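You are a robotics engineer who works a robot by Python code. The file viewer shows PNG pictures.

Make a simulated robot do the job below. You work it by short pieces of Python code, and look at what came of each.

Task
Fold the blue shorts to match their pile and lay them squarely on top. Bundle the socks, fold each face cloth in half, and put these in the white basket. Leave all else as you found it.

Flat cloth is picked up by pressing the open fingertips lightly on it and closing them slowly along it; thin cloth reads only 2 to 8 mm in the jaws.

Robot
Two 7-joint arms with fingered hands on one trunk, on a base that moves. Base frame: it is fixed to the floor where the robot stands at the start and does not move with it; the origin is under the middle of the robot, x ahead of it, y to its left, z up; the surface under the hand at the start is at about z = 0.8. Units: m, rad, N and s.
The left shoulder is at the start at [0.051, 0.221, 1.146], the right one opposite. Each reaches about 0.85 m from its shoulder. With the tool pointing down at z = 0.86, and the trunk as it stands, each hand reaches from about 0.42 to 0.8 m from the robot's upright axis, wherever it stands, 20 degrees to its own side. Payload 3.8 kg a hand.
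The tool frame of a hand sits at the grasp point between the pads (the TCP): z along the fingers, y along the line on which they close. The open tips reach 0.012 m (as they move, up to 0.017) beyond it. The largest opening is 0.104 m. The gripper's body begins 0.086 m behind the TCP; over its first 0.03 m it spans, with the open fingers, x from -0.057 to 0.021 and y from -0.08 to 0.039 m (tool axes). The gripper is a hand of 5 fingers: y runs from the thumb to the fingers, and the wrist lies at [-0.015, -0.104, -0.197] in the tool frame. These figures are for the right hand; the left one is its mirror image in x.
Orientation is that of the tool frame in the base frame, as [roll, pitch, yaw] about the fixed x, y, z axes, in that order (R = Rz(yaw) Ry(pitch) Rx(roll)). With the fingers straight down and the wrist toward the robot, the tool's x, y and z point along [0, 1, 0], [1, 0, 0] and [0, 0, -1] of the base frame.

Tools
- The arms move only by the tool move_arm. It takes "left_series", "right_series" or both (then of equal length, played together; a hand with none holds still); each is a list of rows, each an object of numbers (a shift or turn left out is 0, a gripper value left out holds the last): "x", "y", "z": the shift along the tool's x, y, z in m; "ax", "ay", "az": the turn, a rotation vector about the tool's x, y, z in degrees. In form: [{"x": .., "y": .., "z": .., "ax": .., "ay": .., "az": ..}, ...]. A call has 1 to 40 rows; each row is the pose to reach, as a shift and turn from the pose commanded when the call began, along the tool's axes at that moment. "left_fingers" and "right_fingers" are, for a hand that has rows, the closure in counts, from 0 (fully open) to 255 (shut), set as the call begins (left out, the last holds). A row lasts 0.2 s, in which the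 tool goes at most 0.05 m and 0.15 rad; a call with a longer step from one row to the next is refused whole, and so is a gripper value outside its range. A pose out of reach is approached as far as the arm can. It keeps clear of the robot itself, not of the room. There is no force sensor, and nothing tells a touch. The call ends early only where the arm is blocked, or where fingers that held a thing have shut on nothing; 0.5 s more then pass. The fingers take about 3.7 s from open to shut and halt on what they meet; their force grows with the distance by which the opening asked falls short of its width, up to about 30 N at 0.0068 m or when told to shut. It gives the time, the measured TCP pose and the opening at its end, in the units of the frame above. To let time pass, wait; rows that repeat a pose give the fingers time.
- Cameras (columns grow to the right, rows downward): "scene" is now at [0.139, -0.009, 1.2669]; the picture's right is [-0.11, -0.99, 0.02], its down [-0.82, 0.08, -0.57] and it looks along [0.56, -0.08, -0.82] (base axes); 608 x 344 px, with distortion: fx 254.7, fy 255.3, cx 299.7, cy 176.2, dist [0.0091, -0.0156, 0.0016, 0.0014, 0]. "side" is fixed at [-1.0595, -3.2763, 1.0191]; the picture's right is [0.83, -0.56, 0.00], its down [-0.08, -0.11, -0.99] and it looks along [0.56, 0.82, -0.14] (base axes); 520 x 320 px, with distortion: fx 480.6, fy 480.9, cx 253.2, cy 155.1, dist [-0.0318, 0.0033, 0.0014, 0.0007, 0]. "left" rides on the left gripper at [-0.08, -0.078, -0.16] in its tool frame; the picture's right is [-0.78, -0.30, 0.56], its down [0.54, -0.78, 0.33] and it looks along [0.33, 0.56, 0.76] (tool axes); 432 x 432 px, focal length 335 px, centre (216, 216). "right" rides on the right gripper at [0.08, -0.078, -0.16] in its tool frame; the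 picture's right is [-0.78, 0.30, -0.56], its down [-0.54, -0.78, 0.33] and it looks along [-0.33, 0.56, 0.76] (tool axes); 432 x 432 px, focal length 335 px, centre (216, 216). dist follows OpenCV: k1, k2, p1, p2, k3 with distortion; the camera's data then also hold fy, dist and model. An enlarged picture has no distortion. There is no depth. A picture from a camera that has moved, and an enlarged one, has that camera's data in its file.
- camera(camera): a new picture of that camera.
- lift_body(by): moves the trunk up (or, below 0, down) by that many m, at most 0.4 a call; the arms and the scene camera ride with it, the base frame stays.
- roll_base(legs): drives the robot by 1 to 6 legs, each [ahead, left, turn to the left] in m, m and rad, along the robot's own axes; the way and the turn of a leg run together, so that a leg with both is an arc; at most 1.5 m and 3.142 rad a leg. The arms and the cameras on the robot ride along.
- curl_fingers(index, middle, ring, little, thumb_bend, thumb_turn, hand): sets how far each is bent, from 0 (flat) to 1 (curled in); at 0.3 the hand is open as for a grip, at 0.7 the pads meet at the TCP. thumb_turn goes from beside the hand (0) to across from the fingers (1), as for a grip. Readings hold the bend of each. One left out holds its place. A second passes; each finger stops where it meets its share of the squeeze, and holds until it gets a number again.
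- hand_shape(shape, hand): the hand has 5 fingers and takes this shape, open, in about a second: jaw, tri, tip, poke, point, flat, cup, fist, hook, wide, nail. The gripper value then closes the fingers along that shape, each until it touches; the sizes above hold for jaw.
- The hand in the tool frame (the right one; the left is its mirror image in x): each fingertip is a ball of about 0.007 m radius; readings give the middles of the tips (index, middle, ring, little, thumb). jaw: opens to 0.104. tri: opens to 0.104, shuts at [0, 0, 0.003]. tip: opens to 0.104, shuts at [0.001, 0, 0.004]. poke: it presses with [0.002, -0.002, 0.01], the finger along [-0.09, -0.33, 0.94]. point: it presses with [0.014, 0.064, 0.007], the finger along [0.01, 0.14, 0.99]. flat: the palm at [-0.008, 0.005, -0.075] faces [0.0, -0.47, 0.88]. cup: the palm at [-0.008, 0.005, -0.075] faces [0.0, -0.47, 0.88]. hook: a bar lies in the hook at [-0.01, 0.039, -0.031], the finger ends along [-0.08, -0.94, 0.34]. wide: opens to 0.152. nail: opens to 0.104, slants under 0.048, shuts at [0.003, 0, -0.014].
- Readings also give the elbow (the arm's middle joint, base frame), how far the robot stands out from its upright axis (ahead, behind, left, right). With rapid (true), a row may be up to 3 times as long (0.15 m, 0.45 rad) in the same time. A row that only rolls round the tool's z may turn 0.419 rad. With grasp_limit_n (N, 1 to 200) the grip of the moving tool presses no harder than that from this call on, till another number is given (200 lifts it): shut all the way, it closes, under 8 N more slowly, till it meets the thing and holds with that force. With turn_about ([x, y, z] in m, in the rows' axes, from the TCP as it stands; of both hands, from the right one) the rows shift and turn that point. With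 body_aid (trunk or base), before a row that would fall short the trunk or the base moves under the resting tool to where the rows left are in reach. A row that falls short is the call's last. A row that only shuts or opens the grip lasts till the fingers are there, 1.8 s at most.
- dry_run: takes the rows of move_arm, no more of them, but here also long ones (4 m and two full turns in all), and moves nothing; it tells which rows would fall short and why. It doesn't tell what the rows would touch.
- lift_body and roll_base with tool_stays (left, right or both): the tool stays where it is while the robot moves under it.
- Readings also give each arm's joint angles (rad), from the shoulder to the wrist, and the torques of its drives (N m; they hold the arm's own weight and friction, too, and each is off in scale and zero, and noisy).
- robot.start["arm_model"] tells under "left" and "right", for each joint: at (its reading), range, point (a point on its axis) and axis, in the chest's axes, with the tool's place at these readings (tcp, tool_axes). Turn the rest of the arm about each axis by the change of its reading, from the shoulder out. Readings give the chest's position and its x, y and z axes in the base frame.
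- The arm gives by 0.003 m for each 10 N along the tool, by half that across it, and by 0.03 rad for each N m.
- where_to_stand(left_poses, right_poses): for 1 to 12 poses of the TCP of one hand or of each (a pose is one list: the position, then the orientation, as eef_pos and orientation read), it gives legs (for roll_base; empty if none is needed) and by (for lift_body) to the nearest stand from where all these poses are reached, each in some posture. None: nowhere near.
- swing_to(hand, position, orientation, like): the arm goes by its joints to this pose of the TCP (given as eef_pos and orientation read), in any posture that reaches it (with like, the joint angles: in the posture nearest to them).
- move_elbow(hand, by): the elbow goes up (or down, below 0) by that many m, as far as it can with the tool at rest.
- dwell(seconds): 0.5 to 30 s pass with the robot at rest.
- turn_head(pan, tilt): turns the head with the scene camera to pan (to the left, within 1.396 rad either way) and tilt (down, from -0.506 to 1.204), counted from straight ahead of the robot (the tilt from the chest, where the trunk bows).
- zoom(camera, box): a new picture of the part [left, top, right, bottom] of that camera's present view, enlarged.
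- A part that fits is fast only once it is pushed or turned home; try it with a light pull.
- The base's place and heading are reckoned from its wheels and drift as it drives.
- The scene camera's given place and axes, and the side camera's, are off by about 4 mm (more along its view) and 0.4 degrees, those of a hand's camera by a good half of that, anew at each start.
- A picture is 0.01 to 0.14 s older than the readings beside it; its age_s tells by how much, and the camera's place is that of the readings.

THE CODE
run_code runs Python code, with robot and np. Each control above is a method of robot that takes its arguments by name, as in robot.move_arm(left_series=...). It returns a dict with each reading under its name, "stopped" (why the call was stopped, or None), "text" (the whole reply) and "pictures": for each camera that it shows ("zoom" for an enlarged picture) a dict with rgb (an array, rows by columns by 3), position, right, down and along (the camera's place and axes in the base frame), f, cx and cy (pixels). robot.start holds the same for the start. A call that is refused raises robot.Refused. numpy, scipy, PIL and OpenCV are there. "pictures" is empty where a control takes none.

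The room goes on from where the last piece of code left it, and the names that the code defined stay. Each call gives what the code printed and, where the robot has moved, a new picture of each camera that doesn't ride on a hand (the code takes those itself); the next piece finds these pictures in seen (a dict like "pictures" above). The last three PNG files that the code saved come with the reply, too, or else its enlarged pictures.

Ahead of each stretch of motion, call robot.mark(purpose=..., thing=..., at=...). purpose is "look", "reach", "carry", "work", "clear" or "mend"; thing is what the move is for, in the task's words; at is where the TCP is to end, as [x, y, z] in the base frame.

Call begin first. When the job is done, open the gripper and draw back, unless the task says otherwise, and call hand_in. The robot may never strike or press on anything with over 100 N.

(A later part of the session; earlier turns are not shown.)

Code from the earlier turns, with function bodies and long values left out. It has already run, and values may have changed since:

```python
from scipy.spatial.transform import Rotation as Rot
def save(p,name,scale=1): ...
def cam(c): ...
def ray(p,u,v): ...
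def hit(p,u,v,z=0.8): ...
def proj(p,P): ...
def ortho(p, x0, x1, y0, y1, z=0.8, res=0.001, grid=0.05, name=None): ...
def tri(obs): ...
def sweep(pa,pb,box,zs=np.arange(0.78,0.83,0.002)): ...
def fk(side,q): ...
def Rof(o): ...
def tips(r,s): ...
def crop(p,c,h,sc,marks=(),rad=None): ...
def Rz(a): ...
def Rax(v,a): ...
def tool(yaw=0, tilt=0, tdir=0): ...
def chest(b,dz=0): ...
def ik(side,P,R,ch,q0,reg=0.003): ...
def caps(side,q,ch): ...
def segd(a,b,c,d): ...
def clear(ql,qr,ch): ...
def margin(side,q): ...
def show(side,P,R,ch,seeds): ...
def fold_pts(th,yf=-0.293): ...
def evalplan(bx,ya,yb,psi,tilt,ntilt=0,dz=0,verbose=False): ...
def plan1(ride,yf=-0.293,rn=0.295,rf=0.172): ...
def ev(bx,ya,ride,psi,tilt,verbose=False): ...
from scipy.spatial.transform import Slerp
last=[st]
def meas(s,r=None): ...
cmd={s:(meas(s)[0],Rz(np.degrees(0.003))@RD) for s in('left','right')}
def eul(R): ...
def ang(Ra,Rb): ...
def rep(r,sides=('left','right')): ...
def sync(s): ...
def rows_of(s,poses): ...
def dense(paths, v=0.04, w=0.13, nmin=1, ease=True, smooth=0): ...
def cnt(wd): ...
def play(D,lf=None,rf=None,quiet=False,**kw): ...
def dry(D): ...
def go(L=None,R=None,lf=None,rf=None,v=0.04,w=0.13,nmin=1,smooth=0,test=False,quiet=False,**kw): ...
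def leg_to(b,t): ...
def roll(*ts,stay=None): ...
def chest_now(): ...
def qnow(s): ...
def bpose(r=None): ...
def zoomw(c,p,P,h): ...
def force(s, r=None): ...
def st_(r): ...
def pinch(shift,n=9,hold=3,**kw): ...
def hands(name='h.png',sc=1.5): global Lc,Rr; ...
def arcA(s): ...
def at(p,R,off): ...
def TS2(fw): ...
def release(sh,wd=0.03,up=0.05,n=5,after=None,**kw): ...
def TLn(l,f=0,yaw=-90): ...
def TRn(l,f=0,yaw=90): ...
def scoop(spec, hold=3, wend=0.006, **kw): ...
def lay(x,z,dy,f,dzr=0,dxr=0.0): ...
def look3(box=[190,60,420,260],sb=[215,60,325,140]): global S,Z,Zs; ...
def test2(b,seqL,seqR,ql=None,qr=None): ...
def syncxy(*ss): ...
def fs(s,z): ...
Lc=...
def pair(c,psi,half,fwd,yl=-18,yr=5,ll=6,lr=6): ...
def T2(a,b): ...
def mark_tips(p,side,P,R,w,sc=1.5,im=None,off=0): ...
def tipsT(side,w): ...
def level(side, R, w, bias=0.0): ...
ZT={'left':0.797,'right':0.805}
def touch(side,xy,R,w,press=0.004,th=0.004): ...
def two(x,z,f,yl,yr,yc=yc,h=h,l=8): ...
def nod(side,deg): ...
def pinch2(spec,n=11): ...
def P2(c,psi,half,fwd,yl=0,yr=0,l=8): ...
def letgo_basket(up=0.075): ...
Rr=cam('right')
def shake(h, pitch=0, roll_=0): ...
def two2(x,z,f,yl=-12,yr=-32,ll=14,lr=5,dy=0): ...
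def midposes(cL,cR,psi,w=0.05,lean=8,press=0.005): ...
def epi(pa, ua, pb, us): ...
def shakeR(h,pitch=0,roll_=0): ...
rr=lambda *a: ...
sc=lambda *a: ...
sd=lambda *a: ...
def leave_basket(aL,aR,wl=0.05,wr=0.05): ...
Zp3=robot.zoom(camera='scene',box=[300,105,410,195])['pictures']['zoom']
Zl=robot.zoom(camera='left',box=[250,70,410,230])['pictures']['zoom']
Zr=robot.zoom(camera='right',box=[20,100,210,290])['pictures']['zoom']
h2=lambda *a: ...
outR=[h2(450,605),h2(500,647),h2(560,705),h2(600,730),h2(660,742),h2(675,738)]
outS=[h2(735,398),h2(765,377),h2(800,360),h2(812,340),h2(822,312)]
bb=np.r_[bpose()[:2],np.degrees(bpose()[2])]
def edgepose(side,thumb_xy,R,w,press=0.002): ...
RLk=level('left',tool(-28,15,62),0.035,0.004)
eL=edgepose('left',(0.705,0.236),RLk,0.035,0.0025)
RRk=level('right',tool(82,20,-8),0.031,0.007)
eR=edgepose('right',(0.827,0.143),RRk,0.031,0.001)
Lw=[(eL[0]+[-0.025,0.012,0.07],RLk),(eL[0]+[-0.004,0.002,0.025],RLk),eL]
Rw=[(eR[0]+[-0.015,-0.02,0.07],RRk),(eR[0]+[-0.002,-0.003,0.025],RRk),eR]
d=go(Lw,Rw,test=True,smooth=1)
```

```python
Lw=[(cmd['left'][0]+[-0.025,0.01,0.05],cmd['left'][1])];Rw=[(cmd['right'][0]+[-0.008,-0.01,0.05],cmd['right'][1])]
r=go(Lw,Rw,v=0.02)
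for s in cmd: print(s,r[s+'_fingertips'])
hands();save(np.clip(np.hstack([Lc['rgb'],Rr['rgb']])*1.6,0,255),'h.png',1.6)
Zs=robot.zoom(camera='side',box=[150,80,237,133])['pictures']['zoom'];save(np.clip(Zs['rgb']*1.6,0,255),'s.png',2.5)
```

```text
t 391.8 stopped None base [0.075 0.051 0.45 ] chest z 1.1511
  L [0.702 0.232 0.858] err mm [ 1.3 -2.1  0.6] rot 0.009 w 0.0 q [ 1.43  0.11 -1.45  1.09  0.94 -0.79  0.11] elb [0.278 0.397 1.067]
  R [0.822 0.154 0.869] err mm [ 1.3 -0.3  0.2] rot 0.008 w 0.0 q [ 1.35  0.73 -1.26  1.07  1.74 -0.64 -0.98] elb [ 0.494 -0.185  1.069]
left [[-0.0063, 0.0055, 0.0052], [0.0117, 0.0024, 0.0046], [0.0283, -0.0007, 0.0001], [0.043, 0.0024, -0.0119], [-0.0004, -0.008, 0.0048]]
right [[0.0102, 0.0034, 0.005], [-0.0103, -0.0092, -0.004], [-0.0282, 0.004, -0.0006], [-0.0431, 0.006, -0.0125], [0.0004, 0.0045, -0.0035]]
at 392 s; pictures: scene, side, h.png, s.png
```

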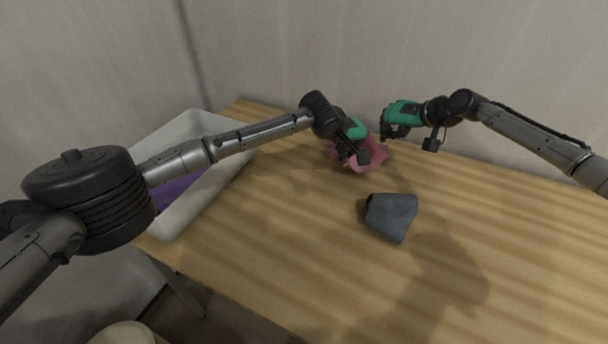

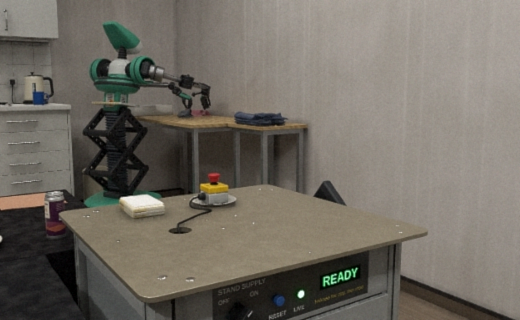

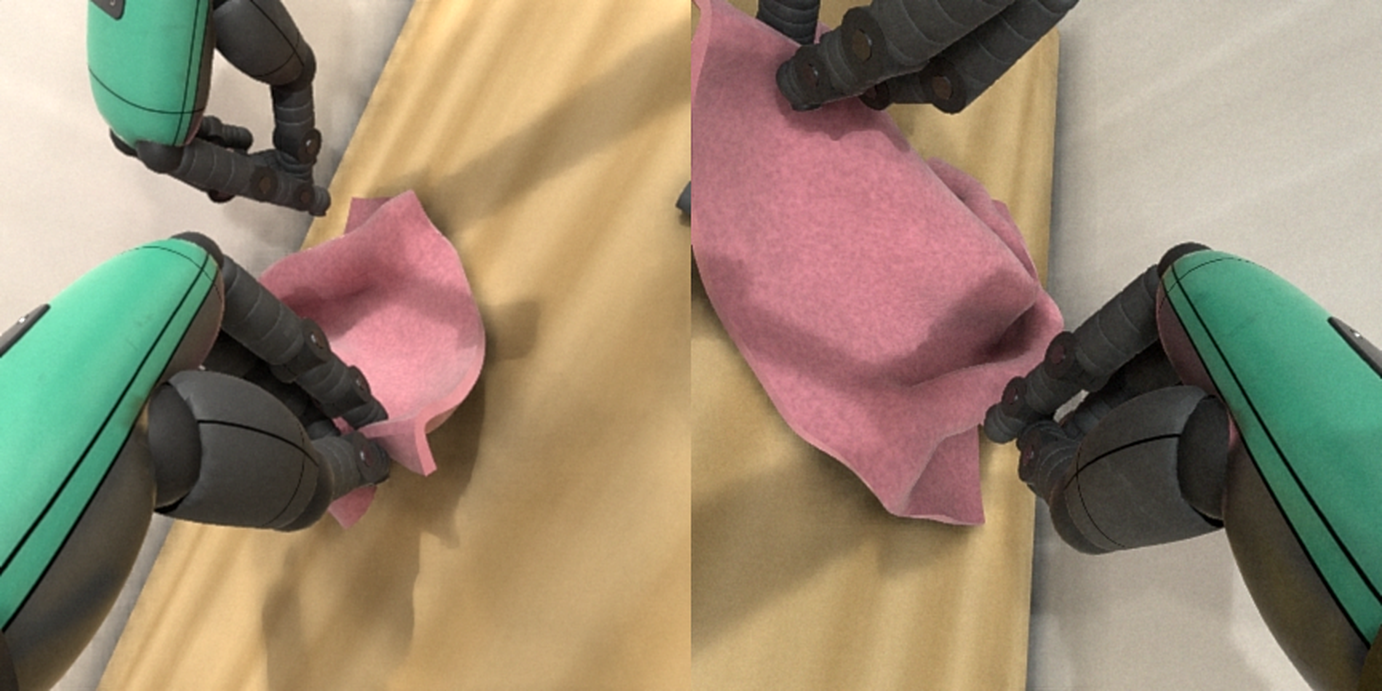

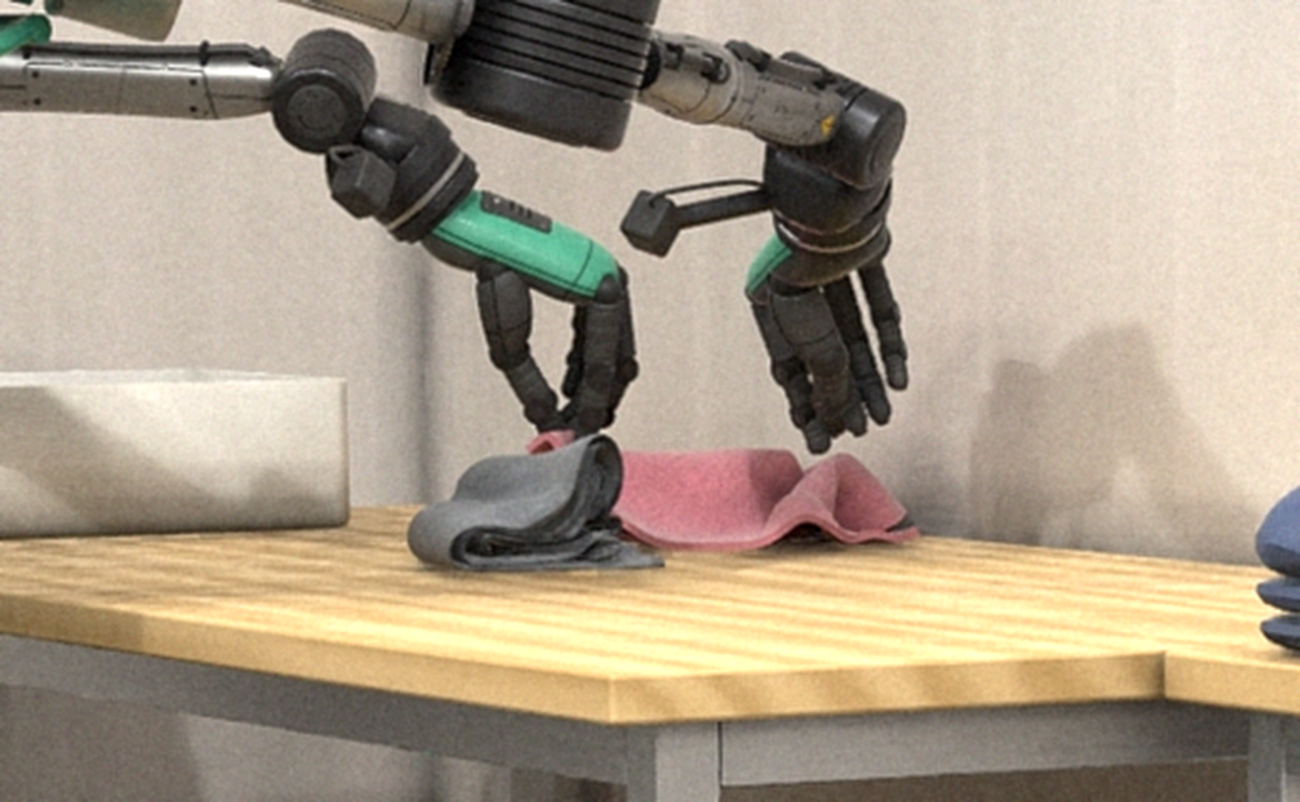

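```python
robot.mark(purpose='mend',thing='pink face cloth',at=[0.77,0.18,0.82])
Lw=[((0.60,0.255,0.865),tool(-15,8,0))];Rw=[((0.765,0.13,0.895),tool(85,6,0))]
d=go(Lw,Rw,test=True)
if 'every row is in reach' in d['text']:
    r=go(Lw,Rw,rf=cnt(0.05),v=0.016,nmin=8)
    for s in cmd: print(s,r[s+'_fingertips'])
    hands();save(np.clip(np.hstack([Lc['rgb'],Rr['rgb']])*1.6,0,255),'h.png',1.5)
    B=(0.58,0.90,0.08,0.40)
    o=np.hstack([ortho(Lc,*B,0.803,0.0006),ortho(Rr,*B,0.811,0.0006)]);save(np.clip(o*1.6,0,255),'c.png',1.2)
    Zs=robot.zoom(camera='side',box=[150,80,237,133])['pictures']['zoom'];save(np.clip(Zs['rgb']*1.6,0,255),'s.png',2.5)
```

```text
4 rows: every row is in reach
left fingertips at the last pose, as now bent (base frame): [[0.606, 0.245, 0.861], [0.606, 0.263, 0.862], [0.607, 0.279, 0.866], [0.612, 0.293, 0.879], [0.594, 0.254, 0.861]]
right fingertips at the last pose, as now bent (base frame): [[0.757, 0.134, 0.888], [0.774, 0.119, 0.899], [0.794, 0.131, 0.897], [0.808, 0.131, 0.91], [0.766, 0.133, 0.898]]
t 393.9 stopped None base [0.075 0.051 0.45 ] chest z 1.1513
  L [0.601 0.252 0.865] err mm [ 1.4 -3.2  0.3] rot 0.009 w 0.0 q [ 1.32  0.48 -1.39  1.66  0.82 -0.91  0.56] elb [0.206 0.481 1.048]
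  R [0.766 0.129 0.895] err mm [ 1.1 -1.4 -0.2] rot 0.005 w 0.0512 q [ 1.46  0.75 -1.3   1.12  1.76 -1.03 -0.84] elb [ 0.499 -0.189  1.096]
left [[-0.0063, 0.0055, 0.0052], [0.0117, 0.0024, 0.0046], [0.0283, -0.0007, 0.0001], [0.043, 0.0024, -0.0119], [-0.0004, -0.008, 0.0048]]
right [[0.0052, 0.0332, 0.004], [-0.0149, 0.0336, 0.0035], [-0.027, 0.0315, 0.0003], [-0.0427, 0.035, -0.0122], [-0.0005, -0.0326, 0.0027]]
at 395 s; pictures: scene, side, h.png, c.png, s.png
```

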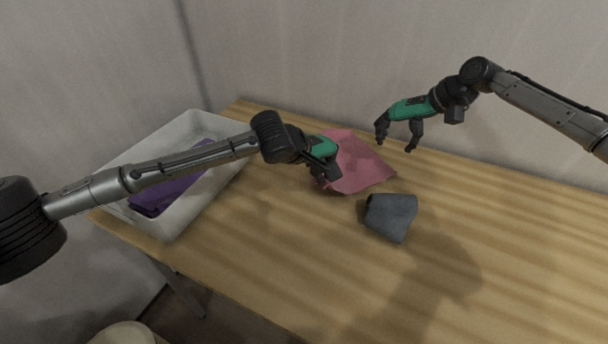

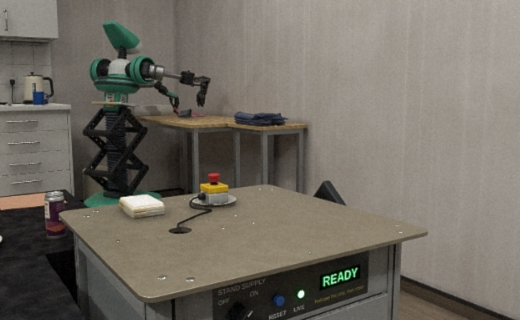

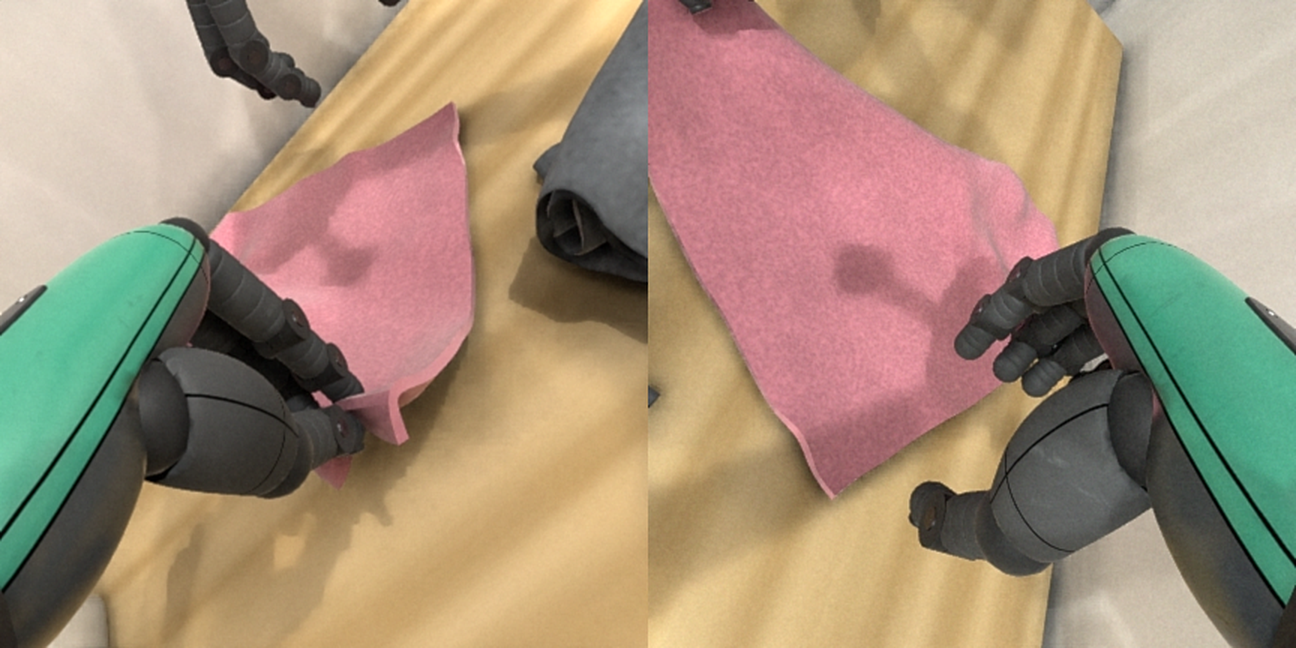

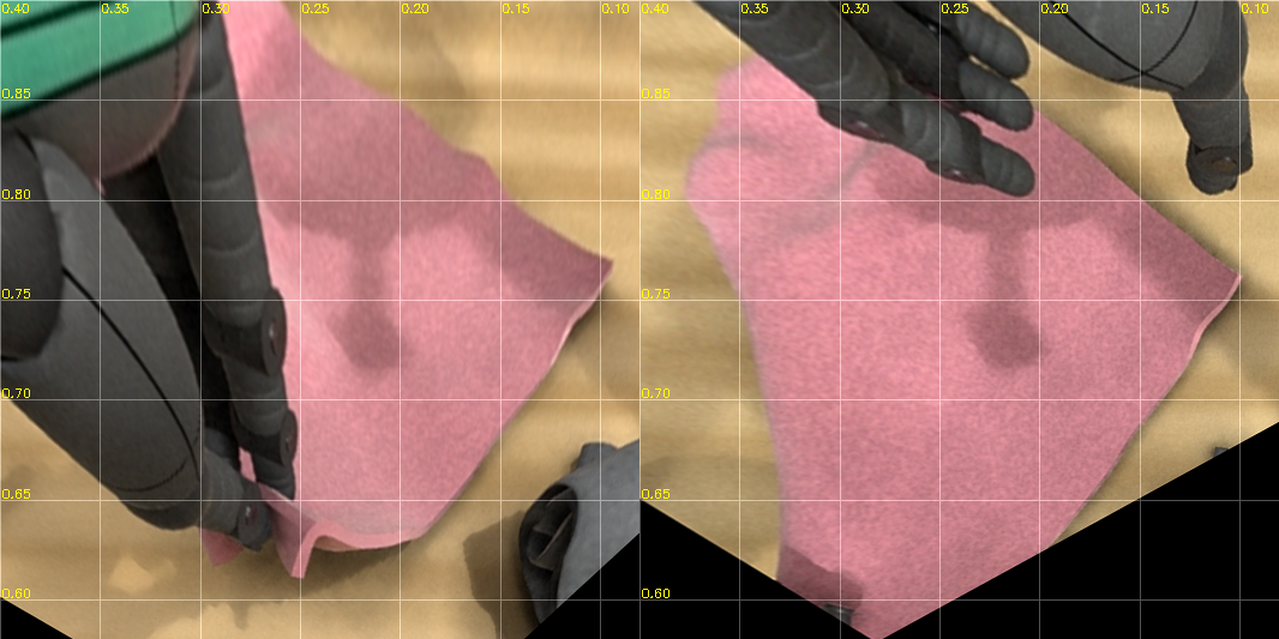

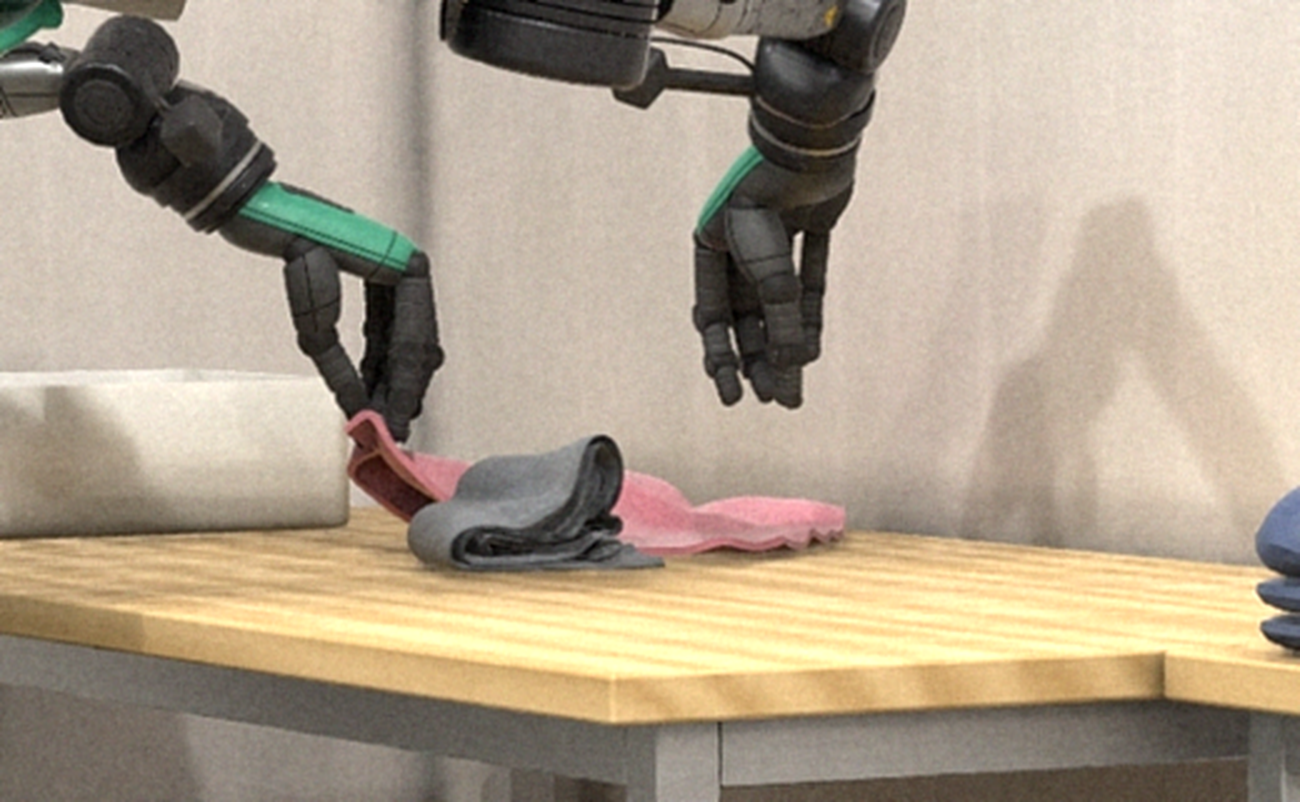

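```python
print(T2((453,103),(834,498)))
RRk=level('right',tool(75),0.048,-0.0005);pRk=touch('right',(0.764,0.150),RRk,0.048,0.0045)
print(pRk,tipsT('right',0.048)@RRk.T+pRk)
Rw=[(pRk+[0,-0.003,0.028],RRk),(pRk,RRk)]
d=go(None,Rw,test=True)
if 'every row is in reach' in d['text']:
    r=go(None,Rw,rf=cnt(0.048),v=0.02,smooth=1);st_(r)
    Ra=cam('right')
    tz=tips(r,'right')[:,2];e=min(tz[0],tz[1])-tz[4];print('fingers above thumb',e)
    r=pinch2({'right':(float(np.clip(np.degrees((e+0.0003)/0.062),-1.5,1.5)),0.0)},n=10)
    Rr=cam('right');save(np.clip(np.hstack([Ra['rgb'],Rr['rgb']])*1.6,0,255),'h.png',1.5)
```

```text
(array([0.763, 0.098, 0.807]), 0.0027)
[0.764 0.15  0.815] [[0.766 0.182 0.812]
 [0.783 0.177 0.812]
 [0.798 0.173 0.815]
 [0.756 0.12  0.812]]
4 rows: every row is in reach
right fingertips at the last pose, as now bent (base frame): [[0.767, 0.183, 0.811], [0.788, 0.178, 0.811], [0.8, 0.173, 0.815], [0.815, 0.172, 0.827], [0.756, 0.118, 0.811]]
t 396.2 stopped None base [0.074 0.051 0.45 ] chest z 1.1505
  R [0.765 0.149 0.819] err mm [ 0.9 -0.5  4. ] rot 0.007 w 0.0482 q [ 1.37  0.65 -1.35  0.98  1.77 -0.88 -0.73] elb [ 0.498 -0.162  1.067]
    left z 0.8660 dz 1.0 Fz -24.1 w 0.0 tq [15.69, -0.87, 8.4, 2.96, -0.45, 0.78, 0.0] tipz [0.861 0.862 0.86 ]
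    right z 0.8193 dz 4.0 Fz -16.2 w 0.0482 tq [12.62, 2.22, 2.22, 1.6, -0.01, -0.08, 0.0] tipz [0.816 0.816 0.816]
fingers above thumb -0.0002838832004941061
    left z 0.8660 dz 1.0 Fz -23.9 w 0.0 tq [16.09, -0.33, 8.0, 2.55, -0.39, 0.61, 0.01] tipz [0.861 0.862 0.86 ]
    right z 0.8195 dz 4.2 Fz -16.0 w 0.0 tq [12.33, 2.41, 2.66, 1.0, -0.06, 0.0, -0.06] tipz [0.816 0.816 0.816]
right [[0.006, 0.003, 0.0039], [-0.0107, 0.0013, 0.0039], [-0.0285, -0.0004, 0.0], [-0.0429, 0.0015, -0.0117], [0.0, -0.0129, 0.0032]] [0.7, 0.71, 0.72, 0.72, 0.65, 1.0]
at 401 s; pictures: scene, side, h.png
```

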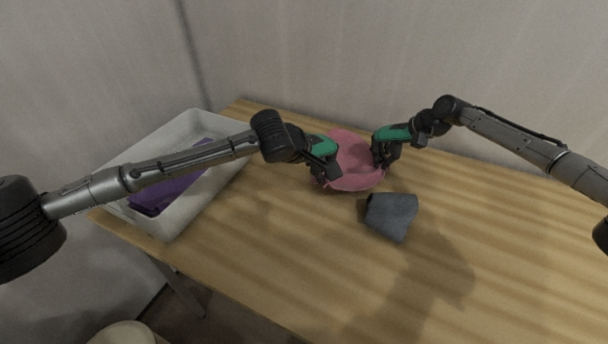

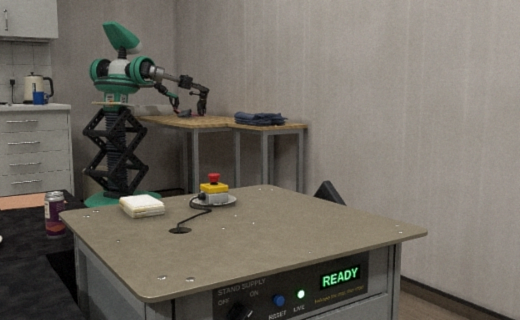

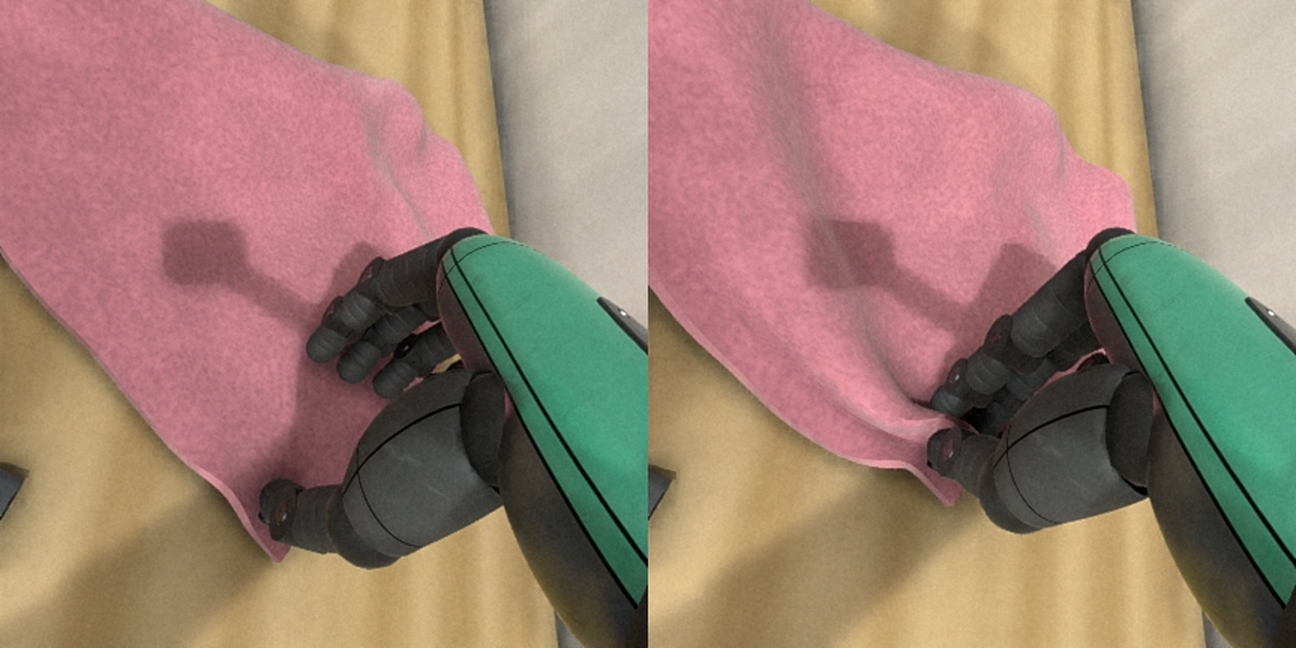

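```python
def P3(c,psi,half,fwd,yl,yr,l=8):
    return P2(c,psi,half,fwd,yl,yr,l)
seq=[P3((0.683,0.203,0.905),57,0.098,3,-70,18,2),P3((0.685,0.22,1.02),45,0.098,12,-62,24,5),P3((0.685,0.245,1.125),26,0.098,22,-52,28,8)]
Lw=[s[0] for s in seq];Rw=[s[1] for s in seq]
Lw[0]=(np.array([0.601,0.254,0.915]),cmd['left'][1]);Rw[0]=(np.array([0.765,0.15,0.895]),Rw[0][1])
test2(np.r_[bpose()[:2],np.degrees(bpose()[2])],Lw,Rw,np.array(last[0]['left_joint angles']),np.array(last[0]['right_joint angles']))
d=go(Lw,Rw,test=True,smooth=1)
if 'every row is in reach' in d['text']:
    robot.mark(purpose='work',thing='pink face cloth',at=Lw[-1][0].tolist())
    r=go(Lw,Rw,v=0.025,smooth=1)
    for s in cmd: print(s,r[s+'_fingertips'])
    ok=all(r[s+'_fingertips'][0][1]-r[s+'_fingertips'][4][1]>0.0105 for s in cmd);print(ok)
    if ok:
        robot.mark(purpose='carry',thing='pink face cloth',at=[0.70,-0.08,1.125])
        r=roll((0.06,-0.08,0))
    hands()
    Z=robot.zoom(camera='scene',box=[220,0,450,180])['pictures']['zoom'];save(np.clip(Z['rgb']*1.5,0,255),'a.png',2)
    Zs=robot.zoom(camera='side',box=[165,50,275,135])['pictures']['zoom'];save(np.clip(Zs['rgb']*1.5,0,255),'s.png',2)
```

```text
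[ 0.074  0.051 25.791] L [ 1.41  0.49 -1.34  1.69  0.91 -0.99  0.53] 0.0 R [ 1.47  0.72 -1.32  1.08  1.79 -0.97 -0.65] 0.0 [0.131 0.216]
   [ 0.074  0.051 25.791] L [ 1.58  0.51 -1.27  1.66  1.05 -1.09  0.37] 0.0 R [ 1.61  0.89 -1.26  1.36  1.75 -0.95 -0.39] 0.0 [0.133 0.233]
   [ 0.074  0.051 25.791] L [ 1.67  0.55 -1.13  1.51  1.31 -0.99 -0.05] 0.0 R [ 1.78  1.01 -1.29  1.69  1.4  -0.87  0.2 ] 0.0 [0.136 0.244]
10 rows: every row is in reach
left fingertips at the last pose, as now bent (base frame): [[0.647, 0.324, 1.121], [0.651, 0.342, 1.125], [0.653, 0.357, 1.131], [0.657, 0.369, 1.146], [0.637, 0.336, 1.119]]
right fingertips at the last pose, as now bent (base frame): [[0.727, 0.162, 1.127], [0.74, 0.151, 1.128], [0.751, 0.138, 1.132], [0.762, 0.128, 1.145], [0.723, 0.146, 1.122]]
t 404.6 stopped None base [0.075 0.051 0.45 ] chest z 1.1509
  L [0.643 0.332 1.126] err mm [ 1.1 -1.4  0.6] rot 0.010 w 0.0 q [ 1.67  0.55 -1.13  1.52  1.3  -0.99 -0.03] elb [0.206 0.503 1.146]
  R [0.73  0.155 1.131] err mm [ 1.6 -1.9  0. ] rot 0.009 w 0.0 q [ 1.77  1.02 -1.28  1.69  1.41 -0.88  0.19] elb [ 0.478 -0.259  1.164]
left [[-0.0066, 0.0073, 0.0051], [0.0121, 0.0015, 0.0049], [0.0283, -0.0007, 0.0001], [0.043, 0.0024, -0.0119], [0.0004, -0.0075, 0.0033]]
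right [[0.0065, 0.0039, 0.0038], [-0.0117, 0.0019, 0.0051], [-0.0285, -0.0004, 0.0], [-0.0429, 0.0015, -0.0117], [-0.0011, -0.0123, 0.0018]]
True
t 407.0 stopped None base [ 0.06  -0.08  -0.004] chest z 1.1508
  L [ 0.694 -0.076  1.125] err mm [ 0.3 -1.7 -0.3] rot 0.013 w 0.0 q [ 1.67  0.55 -1.13  1.52  1.3  -0.99 -0.03] elb [0.376 0.269 1.146]
  R [ 0.694 -0.273  1.131] err mm [ 0.7 -2.2 -0.5] rot 0.005 w 0.0 q [ 1.77  1.02 -1.28  1.69  1.4  -0.87  0.19] elb [ 0.285 -0.536  1.163]
at 408 s; pictures: scene, side, h.png, a.png, s.png
```

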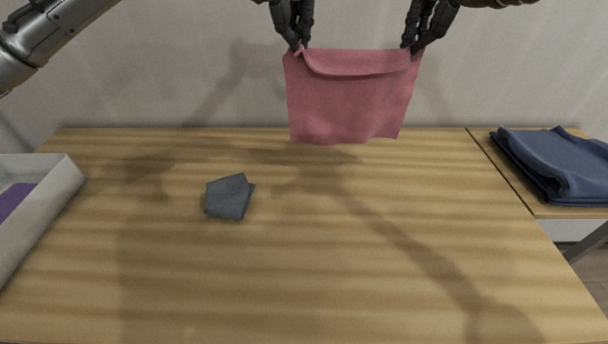

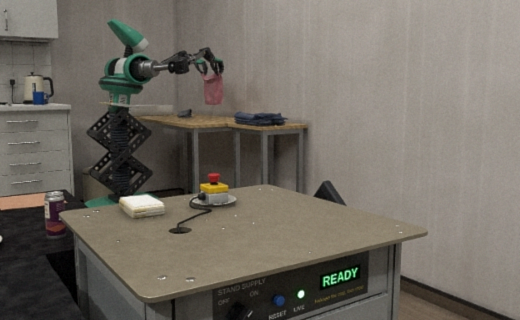

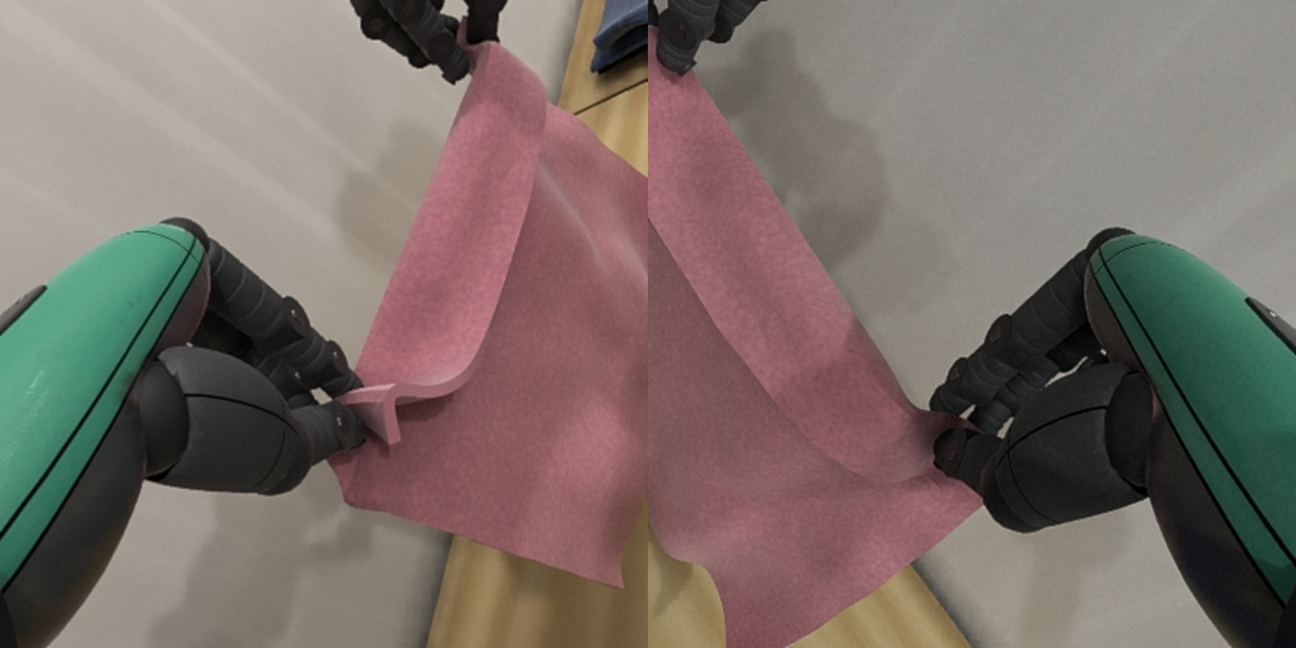

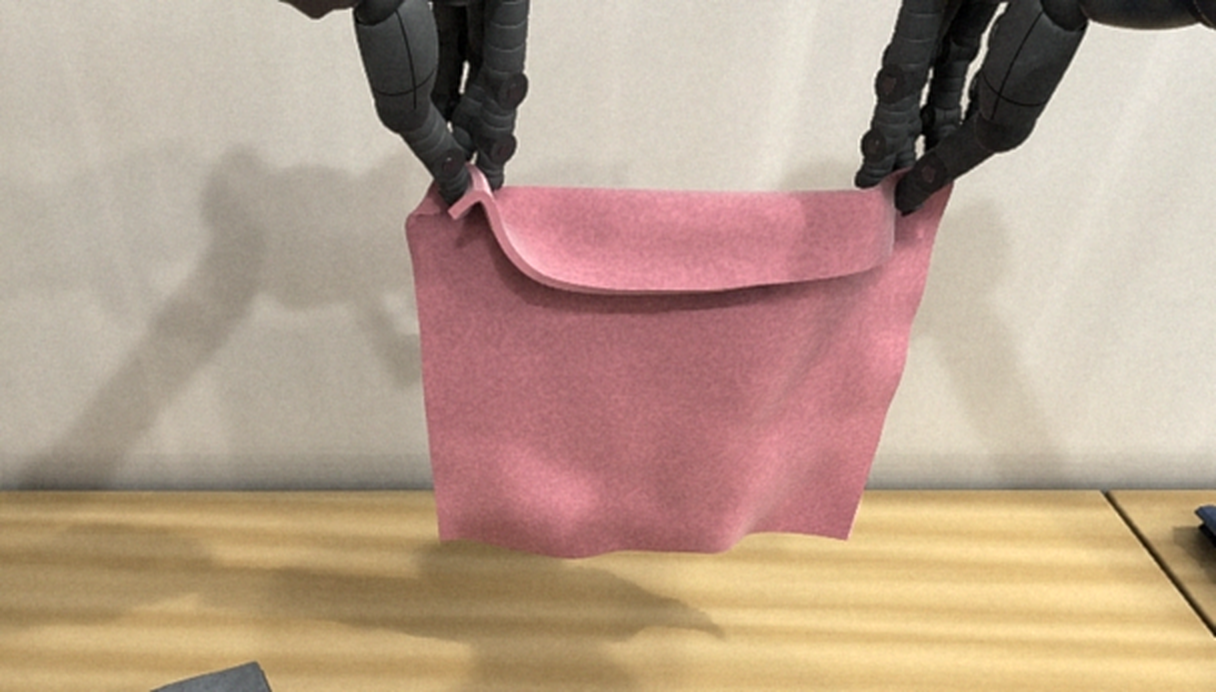

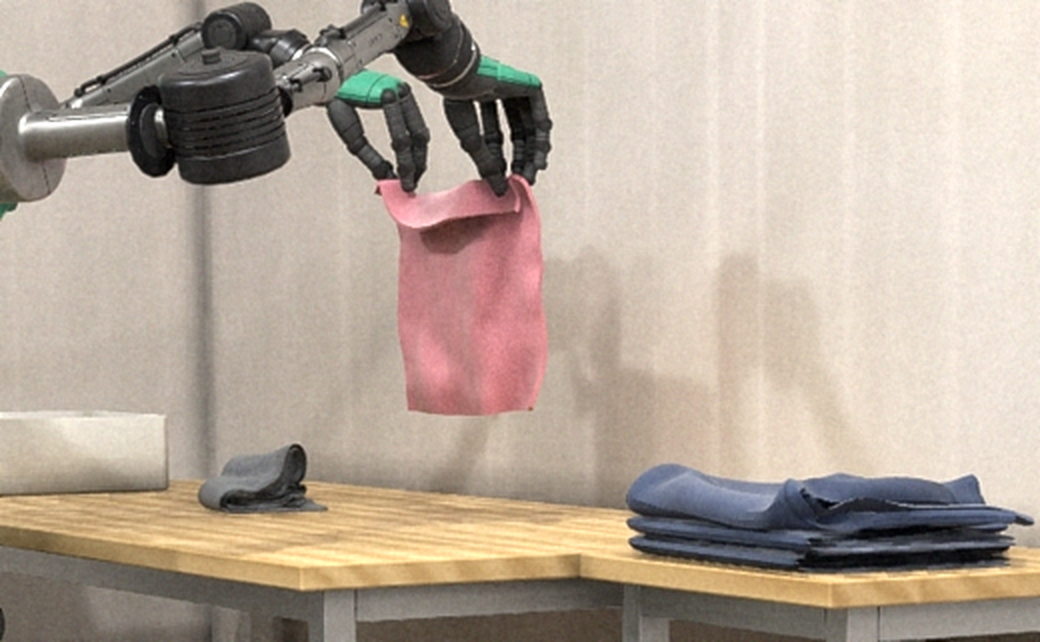

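```python
yc=-0.172
seq=[P3((0.725,yc,1.045),0,0.099,22,-52,28),P3((0.70,yc,0.995),0,0.099,20,-52,28),P3((0.62,yc,0.93),0,0.099,12,-50,28),P3((0.54,yc,0.88),0,0.099,0,-48,28),P3((0.497,yc,0.858),0,0.099,-8,-48,28,5),P3((0.497,yc,0.835),0,0.099,-10,-48,28,4)]
Lw=[s[0] for s in seq];Rw=[s[1] for s in seq]
d=go(Lw,Rw,test=True,smooth=1)
if 'every row is in reach' in d['text']:
    robot.mark(purpose='work',thing='pink face cloth',at=Lw[-1][0].tolist())
    r=go(Lw,Rw,v=0.028,smooth=1)
    hands()
    Z=robot.zoom(camera='scene',box=[200,110,450,300])['pictures']['zoom'];save(np.clip(Z['rgb']*1.4,0,255),'a.png',2)
    Zs=robot.zoom(camera='side',box=[165,80,255,140])['pictures']['zoom'];save(np.clip(Zs['rgb']*1.6,0,255),'s.png',2)
```

```text
12 rows: every row is in reach
left fingertips at the last pose, as now bent (base frame): [[0.496, -0.087, 0.831], [0.506, -0.071, 0.828], [0.516, -0.058, 0.83], [0.531, -0.049, 0.839], [0.491, -0.073, 0.832]]
right fingertips at the last pose, as now bent (base frame): [[0.498, -0.265, 0.836], [0.505, -0.28, 0.832], [0.511, -0.298, 0.835], [0.522, -0.31, 0.844], [0.489, -0.28, 0.838]]
t 414.1 stopped None base [ 0.06  -0.08  -0.004] chest z 1.1517
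  L [ 0.497 -0.077  0.836] err mm [-0.1 -4.3  0.8] rot 0.013 w 0.0 q [ 1.19  0.74 -1.33  1.96  1.12 -0.99  0.42] elb [0.318 0.317 1.036]
  R [ 0.498 -0.273  0.84 ] err mm [ 1.3 -2.  -1.1] rot 0.007 w 0.0 q [ 1.38  1.28 -1.53  2.12  1.25 -0.84  0.46] elb [ 0.215 -0.573  1.111]
at 414 s; pictures: scene, side, h.png, a.png, s.png
```

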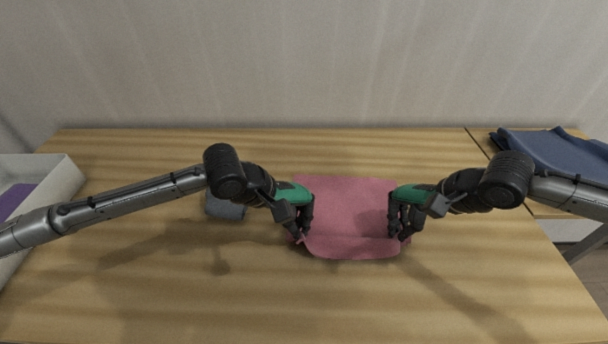

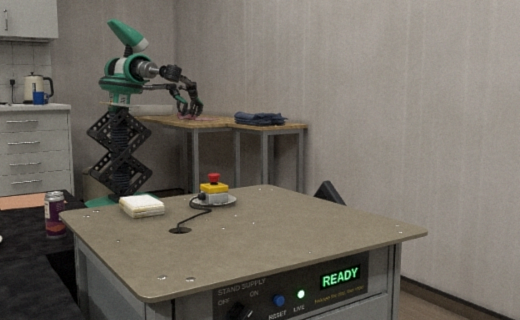

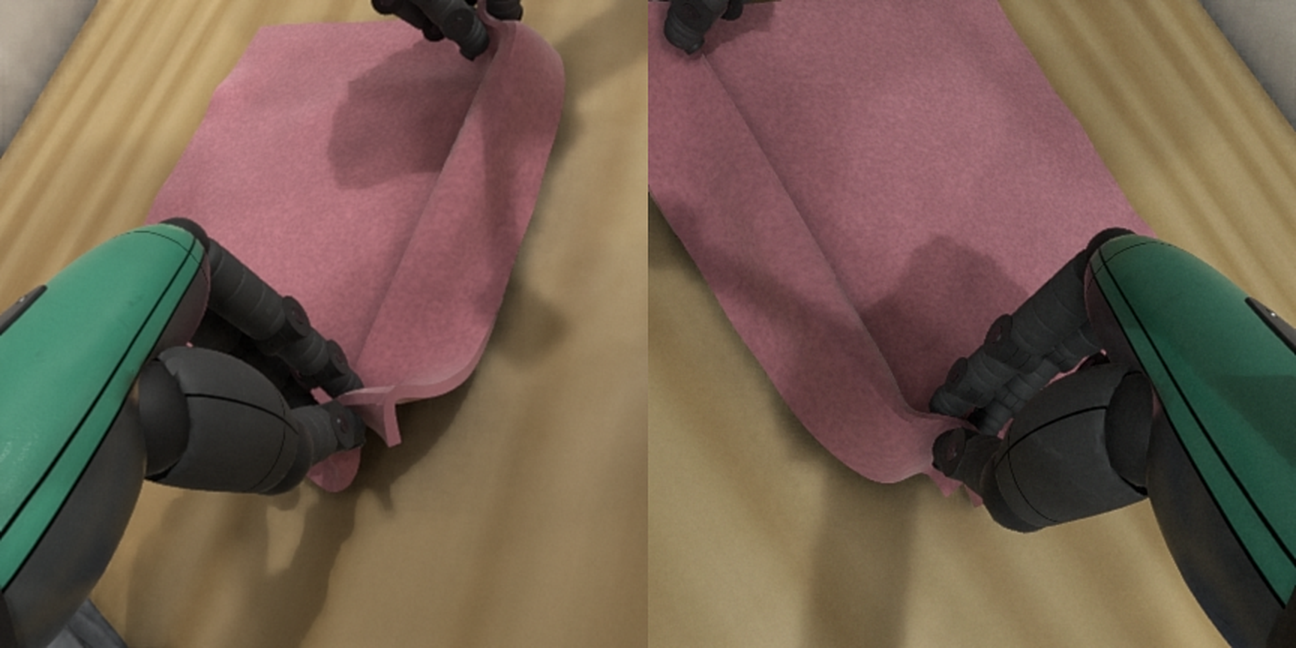

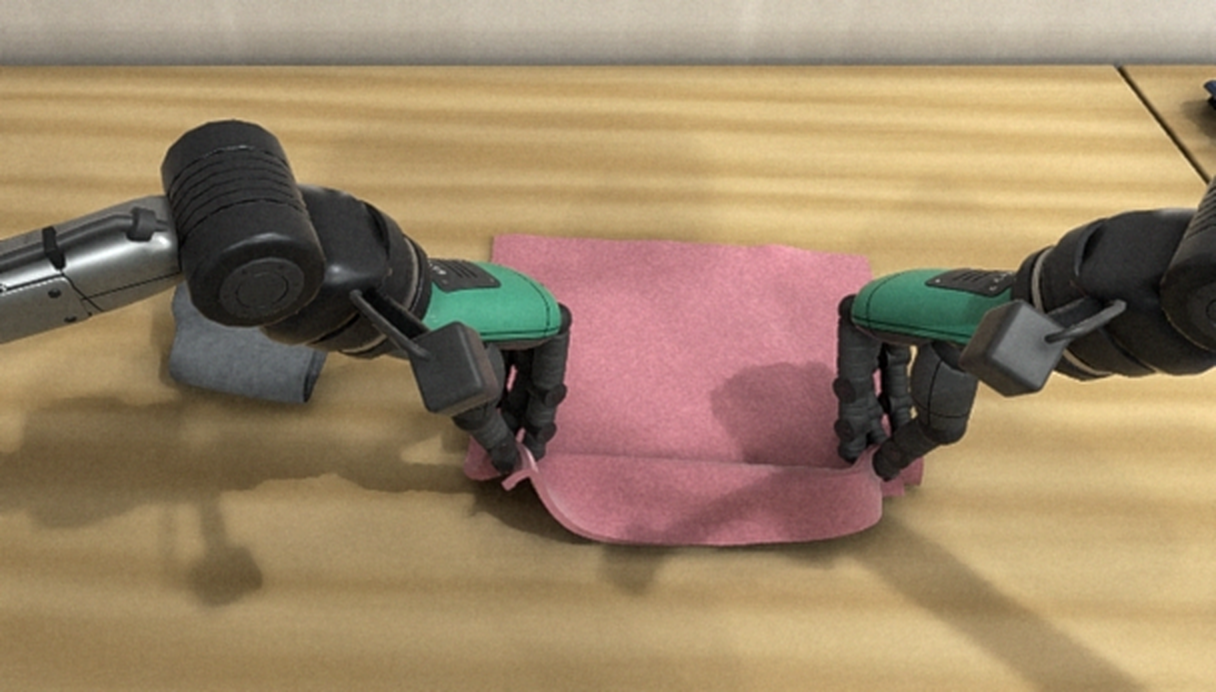

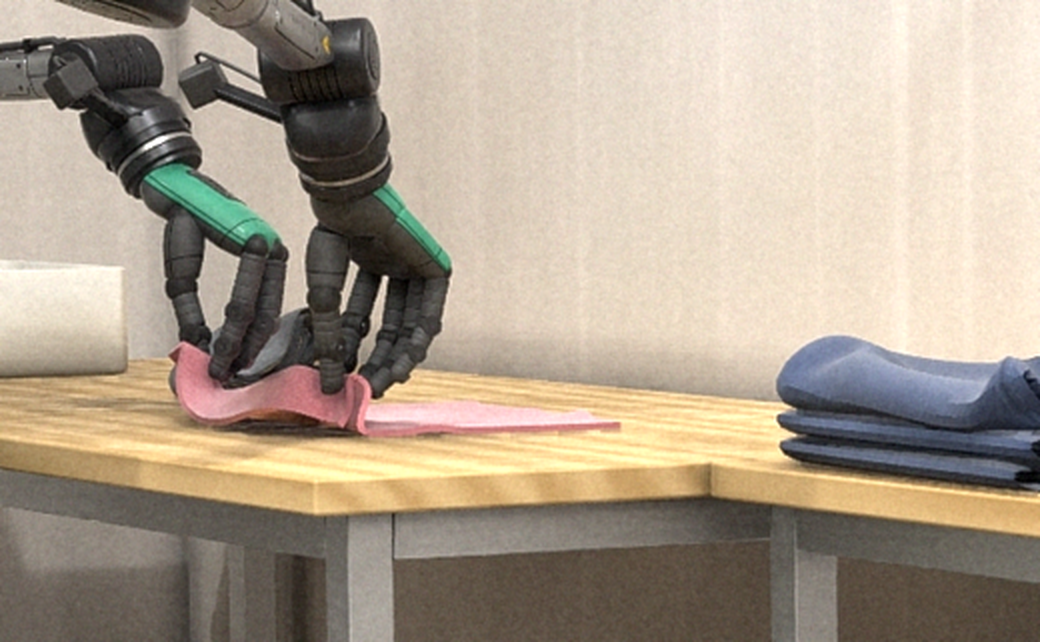

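```python
RLe=level('left',tool(-48),0.02);RRe=level('right',tool(28),0.02)
pl=touch('left',(0.463,-0.072),RLe,0.02,-0.003);pr=touch('right',(0.463,-0.272),RRe,0.02,-0.0015)
Lw=[((0.478,-0.073,0.832),Slerp([0,1],Rot.from_matrix([cmd['left'][1],RLe]))(0.4).as_matrix()),(pl,RLe)];Rw=[((0.478,-0.272,0.836),Slerp([0,1],Rot.from_matrix([cmd['right'][1],RRe]))(0.4).as_matrix()),(pr,RRe)]
d=go(Lw+[(pl-RLe@[0,0.018,0],RLe)],Rw+[(pr-RRe@[0,0.018,0],RRe)],test=True)
if 'every row is in reach' in d['text']:
    r=go(Lw,Rw,v=0.012,w=0.06,smooth=1,quiet=True);st_(r)
    robot.mark(purpose='clear',thing='pink face cloth',at=[0.53,-0.04,0.925])
    a,b=pair((0.525,-0.175,0.925),-2,0.13,0,-6,4,8,8)
    pre_={s:[(cmd[s][0]-cmd[s][1]@[0,0.018*i/7,0]+[0,0,0.0003*i],cmd[s][1]) for i in range(1,8)] for s in cmd}
    keep=dict(cmd)
    for s in cmd: cmd[s]=pre_[s][-1]
    D=dense({'left':[(cmd['left'][0]+[0.003,0.003,0.055],RLe),a],'right':[(cmd['right'][0]+[0.003,-0.003,0.05],RRe),b]},v=0.025,w=0.12,smooth=1)
    cmd.update(keep);D={s:pre_[s]+D[s] for s in D}
    d=dry(D)
    if 'every row is in reach' in d['text']:
        r=play(D,lf=cnt(0.05),rf=cnt(0.05))
        hands()
        Z=robot.zoom(camera='scene',box=[200,110,450,300])['pictures']['zoom'];save(np.clip(Z['rgb']*1.4,0,255),'a.png',2)
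        B=(0.38,0.74,-0.35,0.01)
        o=np.hstack([ortho(Z,*B,0.803,0.0008),ortho(Lc,*B,0.801,0.0008),ortho(Rr,*B,0.809,0.0008)]);save(np.clip(o*1.4,0,255),'b.png',1)
```

```text
4 rows: every row is in reach
left fingertips at the last pose, as now bent (base frame): [[0.451, -0.073, 0.81], [0.461, -0.057, 0.809], [0.47, -0.044, 0.814], [0.483, -0.036, 0.826], [0.445, -0.059, 0.811]]
right fingertips at the last pose, as now bent (base frame): [[0.449, -0.275, 0.814], [0.456, -0.291, 0.813], [0.461, -0.307, 0.818], [0.47, -0.319, 0.83], [0.439, -0.289, 0.815]]
    left z 0.8182 dz 3.6 Fz -15.8 w 0.0 tq [9.53, 2.5, 4.53, 2.67, -0.09, 0.06, 0.07] tipz [0.813 0.813 0.815]
    right z 0.8209 dz -0.2 Fz -14.0 w 0.0 tq [6.84, 4.31, 3.72, 1.71, -0.18, -0.18, -0.15] tipz [0.817 0.816 0.819]
17 rows: every row is in reach
left fingertips at the last pose, as now bent (base frame): [[0.535, -0.057, 0.921], [0.532, -0.038, 0.919], [0.532, -0.021, 0.921], [0.536, -0.005, 0.931], [0.523, -0.05, 0.922]]
right fingertips at the last pose, as now bent (base frame): [[0.525, -0.3, 0.92], [0.525, -0.317, 0.917], [0.522, -0.334, 0.919], [0.525, -0.351, 0.929], [0.51, -0.309, 0.921]]
t 420.1 stopped None base [ 0.061 -0.08  -0.004] chest z 1.1503
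  L [ 0.529 -0.049  0.925] err mm [-0.4 -4.1  0.3] rot 0.008 w 0.0502 q [ 1.27  0.73 -1.22  2.17  0.75 -1.43  1.24] elb [0.33  0.315 1.053]
  R [ 0.521 -0.307  0.922] err mm [ 0.9 -1.8 -2.8] rot 0.007 w 0.0512 q [ 1.42  1.41 -1.37  2.29  1.02 -1.02  1.02] elb [ 0.182 -0.585  1.129]
at 420 s; pictures: scene, side, h.png, a.png, b.png
```

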